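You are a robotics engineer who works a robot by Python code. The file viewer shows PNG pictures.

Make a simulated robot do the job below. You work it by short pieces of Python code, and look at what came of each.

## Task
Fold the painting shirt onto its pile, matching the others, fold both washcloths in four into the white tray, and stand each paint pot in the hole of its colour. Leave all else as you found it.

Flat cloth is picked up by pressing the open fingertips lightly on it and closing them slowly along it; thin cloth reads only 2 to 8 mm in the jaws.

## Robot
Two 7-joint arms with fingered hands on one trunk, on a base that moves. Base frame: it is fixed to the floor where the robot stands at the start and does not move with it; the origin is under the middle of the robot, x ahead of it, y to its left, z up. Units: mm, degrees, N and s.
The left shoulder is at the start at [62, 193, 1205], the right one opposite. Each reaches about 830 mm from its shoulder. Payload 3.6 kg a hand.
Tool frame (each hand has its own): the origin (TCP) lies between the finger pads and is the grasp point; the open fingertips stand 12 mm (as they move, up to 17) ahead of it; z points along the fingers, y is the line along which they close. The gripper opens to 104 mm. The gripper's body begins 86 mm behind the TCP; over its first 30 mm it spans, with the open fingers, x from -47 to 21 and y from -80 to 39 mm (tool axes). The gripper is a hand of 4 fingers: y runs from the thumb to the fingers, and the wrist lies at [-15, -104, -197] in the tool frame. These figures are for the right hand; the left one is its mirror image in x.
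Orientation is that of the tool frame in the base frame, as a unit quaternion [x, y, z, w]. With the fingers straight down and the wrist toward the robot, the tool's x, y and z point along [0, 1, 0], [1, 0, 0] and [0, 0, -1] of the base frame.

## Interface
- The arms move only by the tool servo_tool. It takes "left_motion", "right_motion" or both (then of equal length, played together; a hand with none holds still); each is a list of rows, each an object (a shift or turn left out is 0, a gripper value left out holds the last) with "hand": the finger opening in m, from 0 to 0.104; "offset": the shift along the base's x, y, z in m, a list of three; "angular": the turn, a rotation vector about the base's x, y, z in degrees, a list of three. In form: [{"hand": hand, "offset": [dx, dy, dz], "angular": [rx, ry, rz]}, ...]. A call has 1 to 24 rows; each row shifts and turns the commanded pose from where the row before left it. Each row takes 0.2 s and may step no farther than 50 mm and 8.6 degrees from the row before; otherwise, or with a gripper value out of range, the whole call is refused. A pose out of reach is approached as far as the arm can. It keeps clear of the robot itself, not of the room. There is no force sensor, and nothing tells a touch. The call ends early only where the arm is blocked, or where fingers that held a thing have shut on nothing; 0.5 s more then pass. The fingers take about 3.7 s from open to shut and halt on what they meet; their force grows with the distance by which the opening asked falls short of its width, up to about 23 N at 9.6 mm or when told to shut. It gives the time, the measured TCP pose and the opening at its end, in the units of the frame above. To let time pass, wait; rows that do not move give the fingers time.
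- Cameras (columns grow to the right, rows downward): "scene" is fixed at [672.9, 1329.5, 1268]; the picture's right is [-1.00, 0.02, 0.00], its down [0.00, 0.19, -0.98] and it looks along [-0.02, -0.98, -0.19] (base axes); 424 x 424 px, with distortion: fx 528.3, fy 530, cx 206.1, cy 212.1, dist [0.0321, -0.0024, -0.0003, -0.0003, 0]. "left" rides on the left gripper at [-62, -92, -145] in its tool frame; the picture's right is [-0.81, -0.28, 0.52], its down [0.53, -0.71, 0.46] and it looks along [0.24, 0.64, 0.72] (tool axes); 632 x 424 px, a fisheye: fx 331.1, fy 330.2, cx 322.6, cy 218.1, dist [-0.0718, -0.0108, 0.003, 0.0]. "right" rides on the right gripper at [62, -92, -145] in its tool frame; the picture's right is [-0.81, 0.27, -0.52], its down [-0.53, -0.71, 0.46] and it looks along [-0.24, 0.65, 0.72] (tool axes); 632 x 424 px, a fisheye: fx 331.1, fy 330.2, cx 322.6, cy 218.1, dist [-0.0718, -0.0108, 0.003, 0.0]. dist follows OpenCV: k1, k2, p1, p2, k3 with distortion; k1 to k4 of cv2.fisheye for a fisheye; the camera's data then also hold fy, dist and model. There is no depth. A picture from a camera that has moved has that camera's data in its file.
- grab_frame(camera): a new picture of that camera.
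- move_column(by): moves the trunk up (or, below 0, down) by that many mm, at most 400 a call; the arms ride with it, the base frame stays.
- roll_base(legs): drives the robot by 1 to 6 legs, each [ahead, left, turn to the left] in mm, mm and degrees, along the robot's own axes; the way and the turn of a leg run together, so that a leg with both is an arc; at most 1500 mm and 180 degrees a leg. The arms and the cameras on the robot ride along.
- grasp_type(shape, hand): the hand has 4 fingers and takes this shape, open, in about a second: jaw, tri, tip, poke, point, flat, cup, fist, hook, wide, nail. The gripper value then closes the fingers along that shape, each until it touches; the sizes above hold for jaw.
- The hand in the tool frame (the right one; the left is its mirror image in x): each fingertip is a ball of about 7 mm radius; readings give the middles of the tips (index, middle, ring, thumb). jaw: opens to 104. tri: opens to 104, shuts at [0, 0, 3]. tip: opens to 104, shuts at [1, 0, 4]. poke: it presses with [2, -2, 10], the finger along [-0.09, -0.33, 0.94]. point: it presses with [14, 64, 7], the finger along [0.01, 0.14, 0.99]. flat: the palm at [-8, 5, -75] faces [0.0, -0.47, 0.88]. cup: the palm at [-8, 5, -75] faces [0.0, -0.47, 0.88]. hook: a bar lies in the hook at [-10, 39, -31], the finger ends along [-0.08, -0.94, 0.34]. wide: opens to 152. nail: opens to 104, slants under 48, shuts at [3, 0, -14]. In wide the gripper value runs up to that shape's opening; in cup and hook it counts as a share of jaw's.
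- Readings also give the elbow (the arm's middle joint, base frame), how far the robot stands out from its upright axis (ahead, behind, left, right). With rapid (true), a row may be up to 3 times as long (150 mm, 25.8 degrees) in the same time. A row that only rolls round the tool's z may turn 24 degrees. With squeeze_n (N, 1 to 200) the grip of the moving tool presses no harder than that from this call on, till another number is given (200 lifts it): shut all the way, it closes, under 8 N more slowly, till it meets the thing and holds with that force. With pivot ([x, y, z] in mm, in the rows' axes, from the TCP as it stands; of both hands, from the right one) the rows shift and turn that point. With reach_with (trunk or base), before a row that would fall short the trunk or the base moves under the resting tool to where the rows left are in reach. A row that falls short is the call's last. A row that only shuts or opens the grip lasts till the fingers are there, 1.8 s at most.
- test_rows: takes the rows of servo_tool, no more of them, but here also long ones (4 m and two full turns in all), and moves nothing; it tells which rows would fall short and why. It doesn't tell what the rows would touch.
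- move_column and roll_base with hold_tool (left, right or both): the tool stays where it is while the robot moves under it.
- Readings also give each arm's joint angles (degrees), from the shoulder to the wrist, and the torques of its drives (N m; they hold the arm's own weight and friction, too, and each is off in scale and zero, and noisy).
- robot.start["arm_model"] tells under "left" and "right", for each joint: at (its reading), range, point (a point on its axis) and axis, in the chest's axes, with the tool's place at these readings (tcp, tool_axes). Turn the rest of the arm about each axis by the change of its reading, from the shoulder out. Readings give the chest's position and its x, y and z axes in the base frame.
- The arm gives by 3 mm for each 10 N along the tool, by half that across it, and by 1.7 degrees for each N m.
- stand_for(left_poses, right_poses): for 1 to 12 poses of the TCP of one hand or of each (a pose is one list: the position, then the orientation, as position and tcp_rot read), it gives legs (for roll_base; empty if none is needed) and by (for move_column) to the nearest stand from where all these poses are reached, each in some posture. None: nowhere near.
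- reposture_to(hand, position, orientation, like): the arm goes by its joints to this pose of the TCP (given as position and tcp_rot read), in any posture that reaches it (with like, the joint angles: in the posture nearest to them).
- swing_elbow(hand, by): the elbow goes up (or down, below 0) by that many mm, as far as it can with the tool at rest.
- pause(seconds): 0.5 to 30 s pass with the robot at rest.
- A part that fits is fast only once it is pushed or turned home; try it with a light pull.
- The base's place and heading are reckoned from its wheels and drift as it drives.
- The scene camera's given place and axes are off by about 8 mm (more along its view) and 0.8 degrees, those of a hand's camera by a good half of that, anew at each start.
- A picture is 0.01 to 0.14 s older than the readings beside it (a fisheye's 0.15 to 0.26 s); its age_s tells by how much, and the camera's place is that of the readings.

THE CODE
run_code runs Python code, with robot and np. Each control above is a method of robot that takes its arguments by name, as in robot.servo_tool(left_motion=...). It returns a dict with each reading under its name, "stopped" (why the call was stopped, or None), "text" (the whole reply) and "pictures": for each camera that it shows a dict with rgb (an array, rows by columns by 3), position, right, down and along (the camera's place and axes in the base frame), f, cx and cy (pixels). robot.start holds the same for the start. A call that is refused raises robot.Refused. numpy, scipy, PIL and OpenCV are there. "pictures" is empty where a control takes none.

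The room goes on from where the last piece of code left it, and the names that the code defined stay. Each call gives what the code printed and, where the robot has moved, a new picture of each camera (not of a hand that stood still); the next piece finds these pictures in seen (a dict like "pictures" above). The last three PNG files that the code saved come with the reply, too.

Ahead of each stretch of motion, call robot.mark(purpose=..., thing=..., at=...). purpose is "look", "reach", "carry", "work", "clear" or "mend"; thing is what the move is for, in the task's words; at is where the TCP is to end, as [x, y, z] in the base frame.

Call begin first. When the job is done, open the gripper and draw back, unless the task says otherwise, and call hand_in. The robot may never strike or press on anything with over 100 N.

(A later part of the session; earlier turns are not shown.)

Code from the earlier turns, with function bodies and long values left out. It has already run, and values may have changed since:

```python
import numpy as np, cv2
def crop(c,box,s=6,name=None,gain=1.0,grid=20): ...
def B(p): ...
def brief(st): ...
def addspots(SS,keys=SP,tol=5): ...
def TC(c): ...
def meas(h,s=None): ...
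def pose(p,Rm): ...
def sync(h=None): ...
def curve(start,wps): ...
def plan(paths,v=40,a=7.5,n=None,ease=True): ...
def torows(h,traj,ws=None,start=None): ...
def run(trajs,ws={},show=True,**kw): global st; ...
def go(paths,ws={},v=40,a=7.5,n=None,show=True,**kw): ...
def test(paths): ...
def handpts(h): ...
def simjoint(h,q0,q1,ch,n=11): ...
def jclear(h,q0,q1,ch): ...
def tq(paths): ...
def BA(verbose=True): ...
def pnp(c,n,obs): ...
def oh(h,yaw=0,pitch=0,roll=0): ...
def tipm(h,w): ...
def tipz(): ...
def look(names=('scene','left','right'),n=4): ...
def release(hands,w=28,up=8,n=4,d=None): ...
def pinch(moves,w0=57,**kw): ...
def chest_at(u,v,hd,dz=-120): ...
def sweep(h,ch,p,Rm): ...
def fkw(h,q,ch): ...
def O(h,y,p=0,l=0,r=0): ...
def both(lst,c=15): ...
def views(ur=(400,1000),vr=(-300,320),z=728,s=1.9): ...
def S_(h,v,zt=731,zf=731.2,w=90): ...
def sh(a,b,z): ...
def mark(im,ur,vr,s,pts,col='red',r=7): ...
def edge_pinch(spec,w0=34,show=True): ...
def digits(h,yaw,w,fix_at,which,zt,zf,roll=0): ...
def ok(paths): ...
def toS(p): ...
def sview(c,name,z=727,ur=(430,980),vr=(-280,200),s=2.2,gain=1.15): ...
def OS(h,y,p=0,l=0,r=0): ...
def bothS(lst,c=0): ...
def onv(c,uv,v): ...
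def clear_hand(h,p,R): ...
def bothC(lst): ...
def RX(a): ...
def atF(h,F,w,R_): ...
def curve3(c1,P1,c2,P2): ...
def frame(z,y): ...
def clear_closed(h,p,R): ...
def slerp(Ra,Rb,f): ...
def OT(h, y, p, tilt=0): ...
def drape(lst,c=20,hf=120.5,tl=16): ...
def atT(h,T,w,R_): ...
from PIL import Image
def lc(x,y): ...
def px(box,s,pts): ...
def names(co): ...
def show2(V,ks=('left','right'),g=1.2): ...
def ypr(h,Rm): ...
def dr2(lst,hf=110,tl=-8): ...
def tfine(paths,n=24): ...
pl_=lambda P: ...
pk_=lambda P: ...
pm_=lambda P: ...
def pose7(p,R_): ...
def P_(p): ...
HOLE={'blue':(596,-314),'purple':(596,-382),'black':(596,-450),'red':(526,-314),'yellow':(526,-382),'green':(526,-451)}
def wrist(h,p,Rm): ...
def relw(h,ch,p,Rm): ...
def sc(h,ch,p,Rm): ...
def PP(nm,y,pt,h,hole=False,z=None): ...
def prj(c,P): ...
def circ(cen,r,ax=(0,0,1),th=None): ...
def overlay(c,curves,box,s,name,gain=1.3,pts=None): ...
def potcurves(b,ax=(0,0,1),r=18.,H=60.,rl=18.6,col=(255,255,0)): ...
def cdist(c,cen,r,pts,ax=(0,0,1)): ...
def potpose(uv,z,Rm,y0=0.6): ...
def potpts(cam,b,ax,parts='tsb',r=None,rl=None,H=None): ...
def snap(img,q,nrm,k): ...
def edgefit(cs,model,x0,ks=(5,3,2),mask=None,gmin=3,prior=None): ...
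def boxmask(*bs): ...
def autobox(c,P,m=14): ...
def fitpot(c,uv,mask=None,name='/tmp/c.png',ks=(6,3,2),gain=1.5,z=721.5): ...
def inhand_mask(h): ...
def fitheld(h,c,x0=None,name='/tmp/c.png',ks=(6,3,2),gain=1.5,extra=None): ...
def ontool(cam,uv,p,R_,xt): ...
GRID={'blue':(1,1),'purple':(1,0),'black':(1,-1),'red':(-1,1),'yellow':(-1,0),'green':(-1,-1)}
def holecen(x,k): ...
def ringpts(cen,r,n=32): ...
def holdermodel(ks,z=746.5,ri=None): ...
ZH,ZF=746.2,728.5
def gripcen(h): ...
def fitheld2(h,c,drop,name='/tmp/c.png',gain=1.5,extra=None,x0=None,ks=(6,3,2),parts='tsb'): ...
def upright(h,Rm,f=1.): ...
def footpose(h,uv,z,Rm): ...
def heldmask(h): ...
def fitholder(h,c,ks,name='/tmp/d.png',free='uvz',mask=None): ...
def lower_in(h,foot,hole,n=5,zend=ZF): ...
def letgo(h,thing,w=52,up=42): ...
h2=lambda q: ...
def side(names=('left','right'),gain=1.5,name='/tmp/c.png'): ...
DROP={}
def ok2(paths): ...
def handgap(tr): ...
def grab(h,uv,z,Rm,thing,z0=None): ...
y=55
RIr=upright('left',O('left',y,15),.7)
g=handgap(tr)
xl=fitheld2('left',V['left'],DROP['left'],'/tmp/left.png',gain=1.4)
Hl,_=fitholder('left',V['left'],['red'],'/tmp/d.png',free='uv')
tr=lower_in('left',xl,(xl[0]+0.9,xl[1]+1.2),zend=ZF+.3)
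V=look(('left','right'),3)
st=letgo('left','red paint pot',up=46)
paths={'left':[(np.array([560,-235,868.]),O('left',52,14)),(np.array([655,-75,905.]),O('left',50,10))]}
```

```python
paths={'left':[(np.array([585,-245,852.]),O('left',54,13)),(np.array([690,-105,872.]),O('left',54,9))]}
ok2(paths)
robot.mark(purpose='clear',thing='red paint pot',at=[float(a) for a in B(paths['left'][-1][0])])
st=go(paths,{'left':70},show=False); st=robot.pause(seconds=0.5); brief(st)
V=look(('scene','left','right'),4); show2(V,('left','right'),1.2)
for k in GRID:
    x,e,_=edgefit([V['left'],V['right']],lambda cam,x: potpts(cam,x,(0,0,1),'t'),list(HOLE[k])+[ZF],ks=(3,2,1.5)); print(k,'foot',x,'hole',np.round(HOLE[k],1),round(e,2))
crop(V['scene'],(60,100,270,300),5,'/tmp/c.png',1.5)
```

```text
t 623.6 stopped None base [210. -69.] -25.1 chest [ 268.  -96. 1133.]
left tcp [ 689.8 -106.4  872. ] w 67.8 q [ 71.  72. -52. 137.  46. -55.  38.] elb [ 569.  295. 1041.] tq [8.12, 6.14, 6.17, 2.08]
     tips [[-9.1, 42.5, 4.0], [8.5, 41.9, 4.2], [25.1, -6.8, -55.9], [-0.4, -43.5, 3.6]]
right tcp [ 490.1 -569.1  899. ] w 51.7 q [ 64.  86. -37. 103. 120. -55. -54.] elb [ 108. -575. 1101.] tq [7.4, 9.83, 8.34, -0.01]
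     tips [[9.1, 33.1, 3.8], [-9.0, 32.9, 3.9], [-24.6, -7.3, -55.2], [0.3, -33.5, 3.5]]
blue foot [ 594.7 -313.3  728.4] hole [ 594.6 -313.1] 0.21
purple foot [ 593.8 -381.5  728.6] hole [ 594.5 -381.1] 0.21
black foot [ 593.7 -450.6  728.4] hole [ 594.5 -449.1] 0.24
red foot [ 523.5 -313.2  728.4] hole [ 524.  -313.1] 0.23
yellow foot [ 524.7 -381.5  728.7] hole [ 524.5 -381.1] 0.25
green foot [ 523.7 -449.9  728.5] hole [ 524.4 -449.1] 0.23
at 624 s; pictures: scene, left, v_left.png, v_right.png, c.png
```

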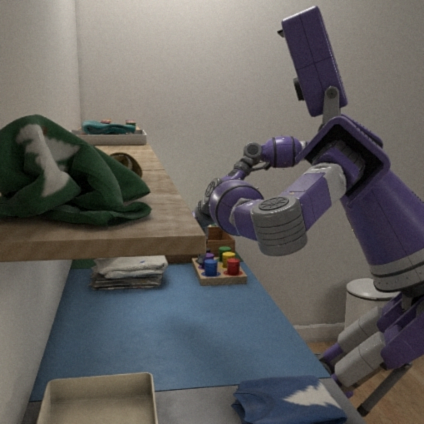

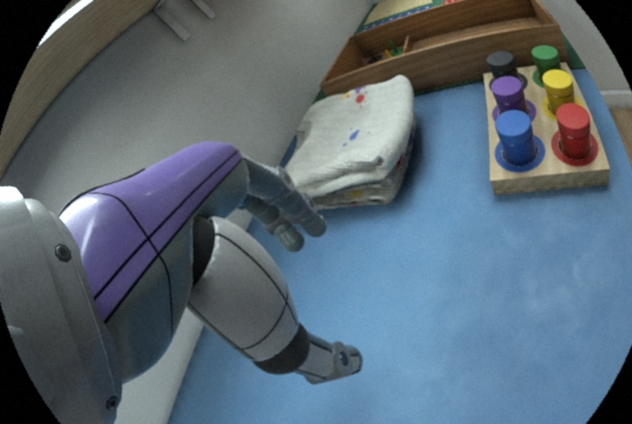

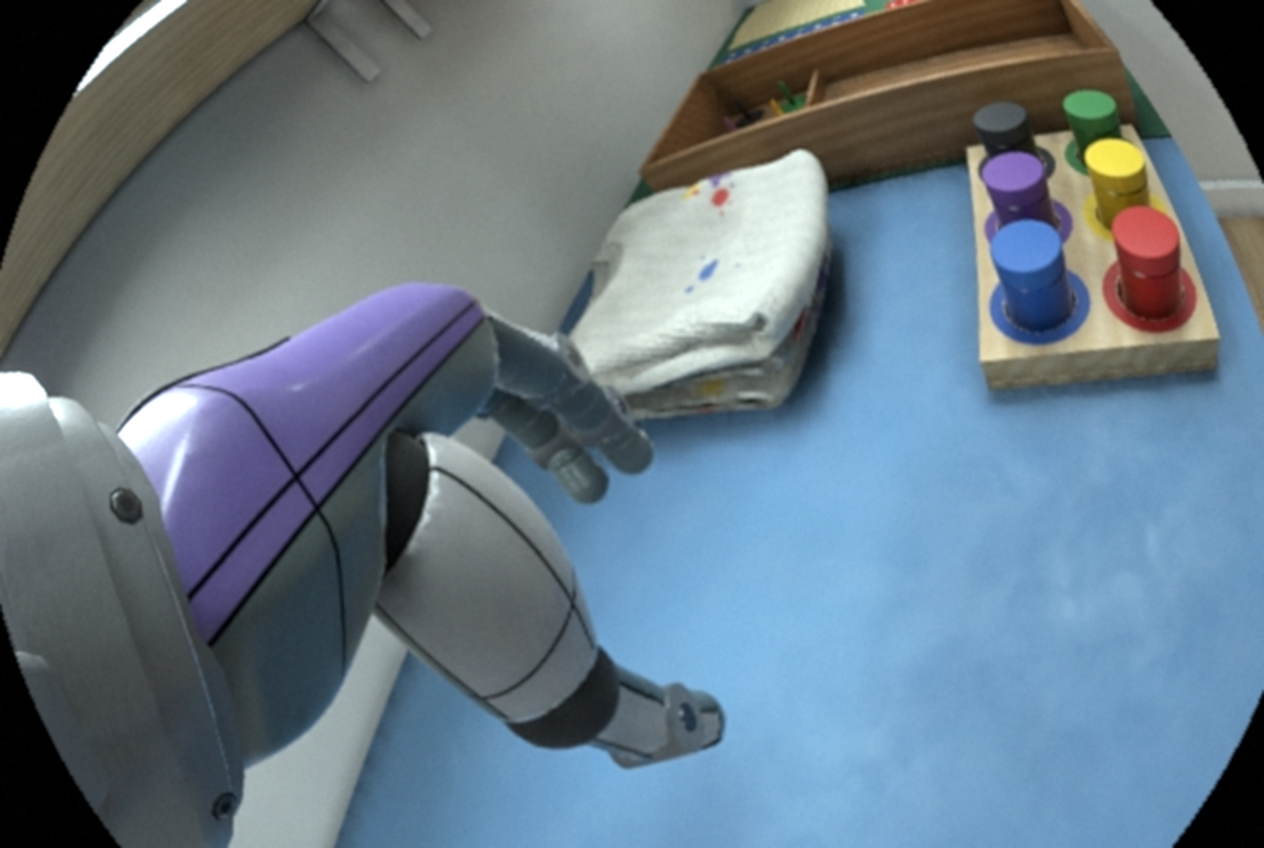

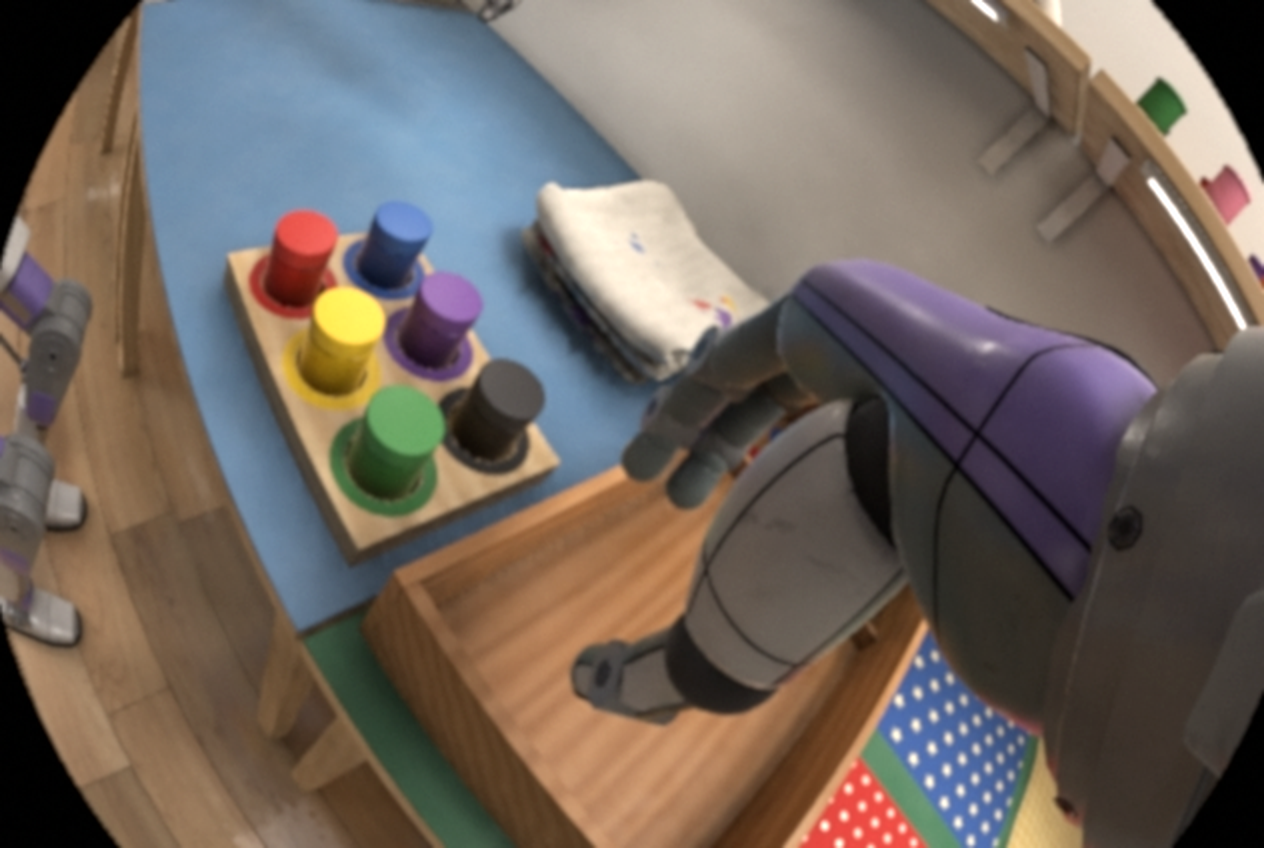

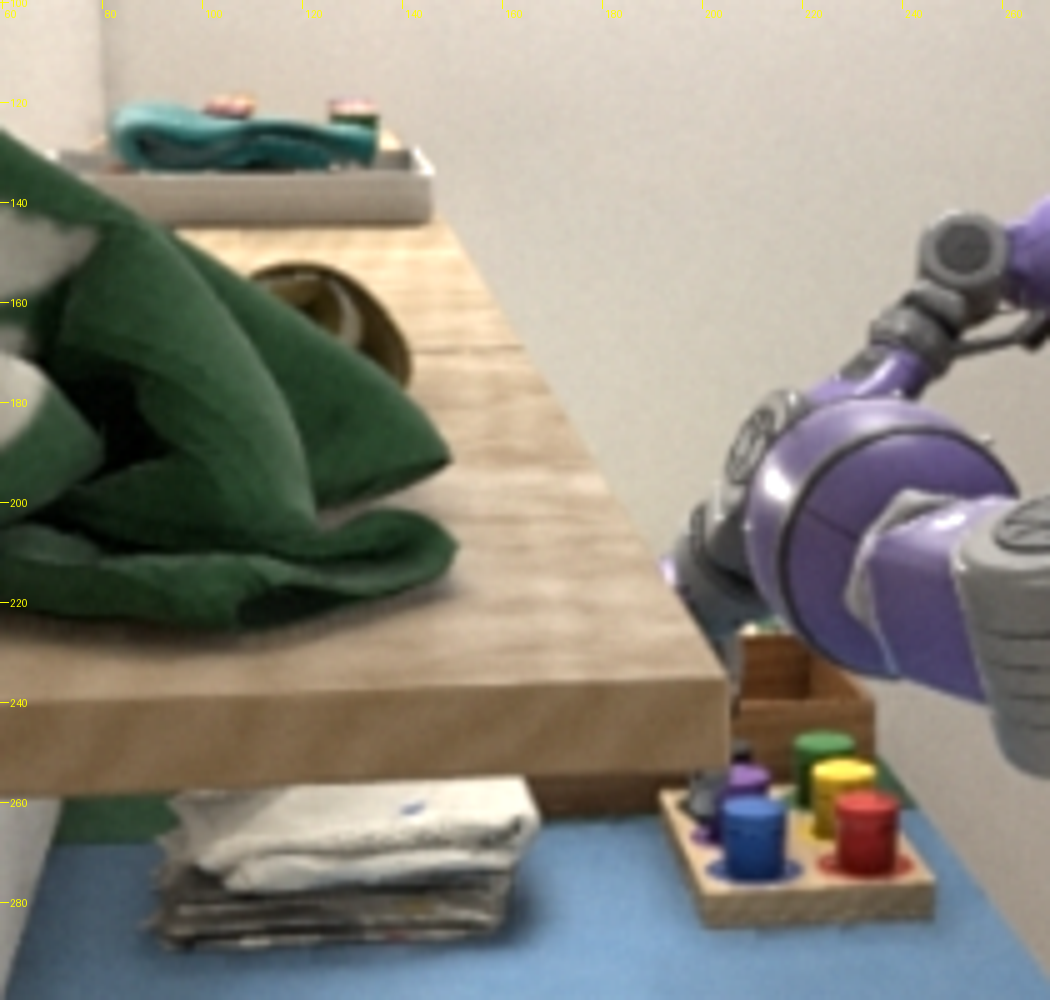

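```python
a=np.asarray(robot.start['pictures']['scene']['rgb'],float); b=np.asarray(V['scene']['rgb'],float)
o=np.hstack([a,b]); Image.fromarray(np.clip(o*1.3,0,255).astype(np.uint8)).resize((1696,848),Image.LANCZOS).save('/tmp/c.png')
```

```text
at 624 s; pictures: c.png
```

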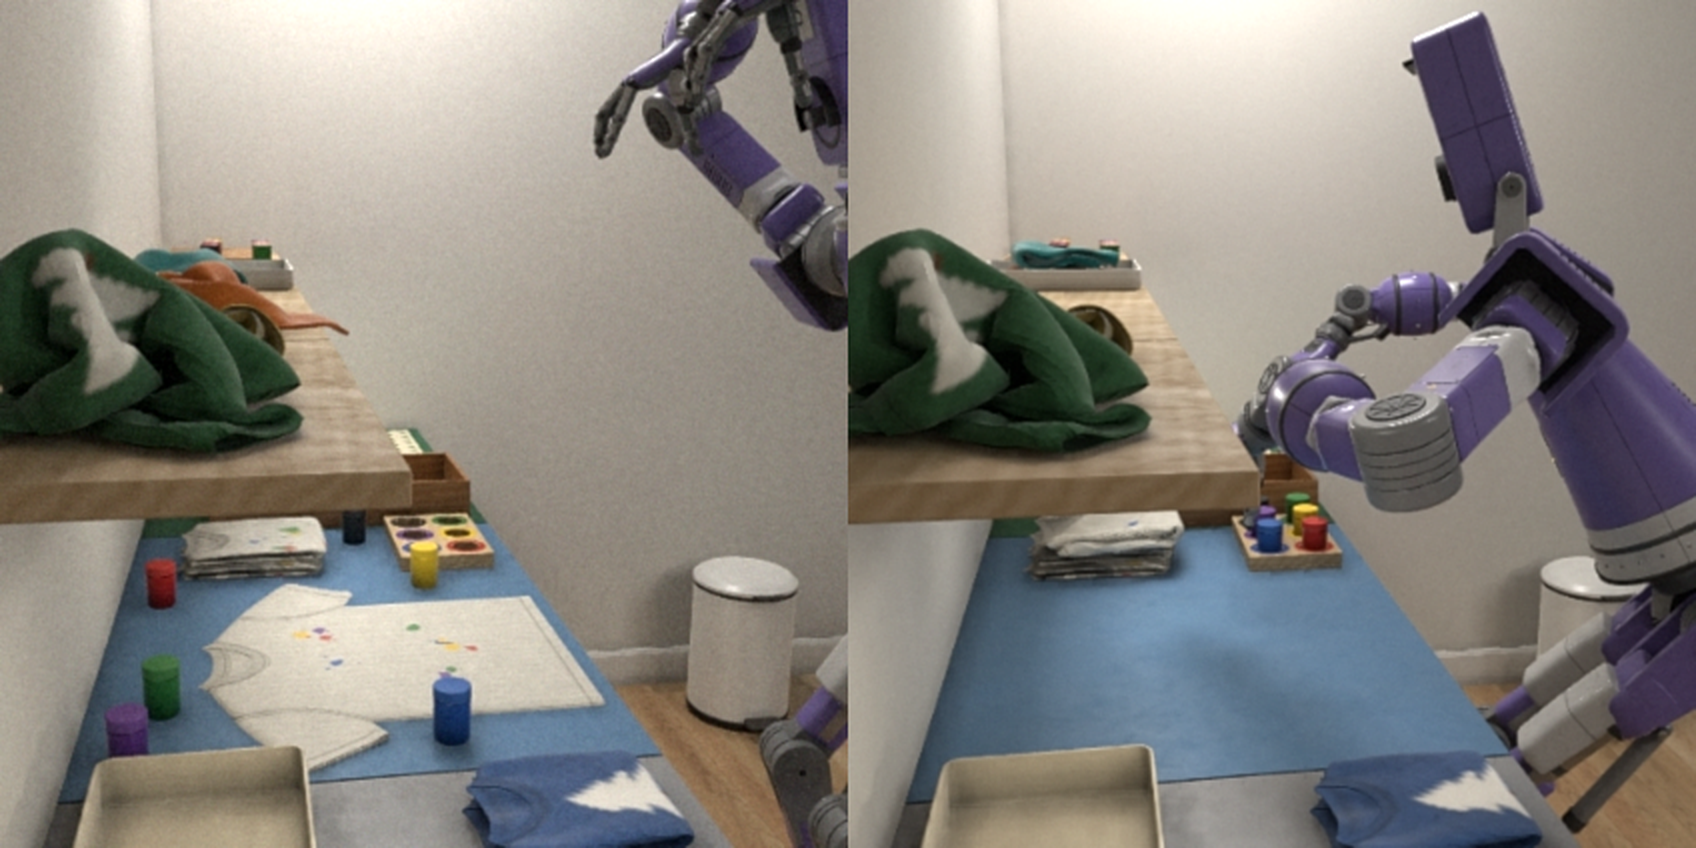

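Request:
hand_in()

```text
Handed in.
```

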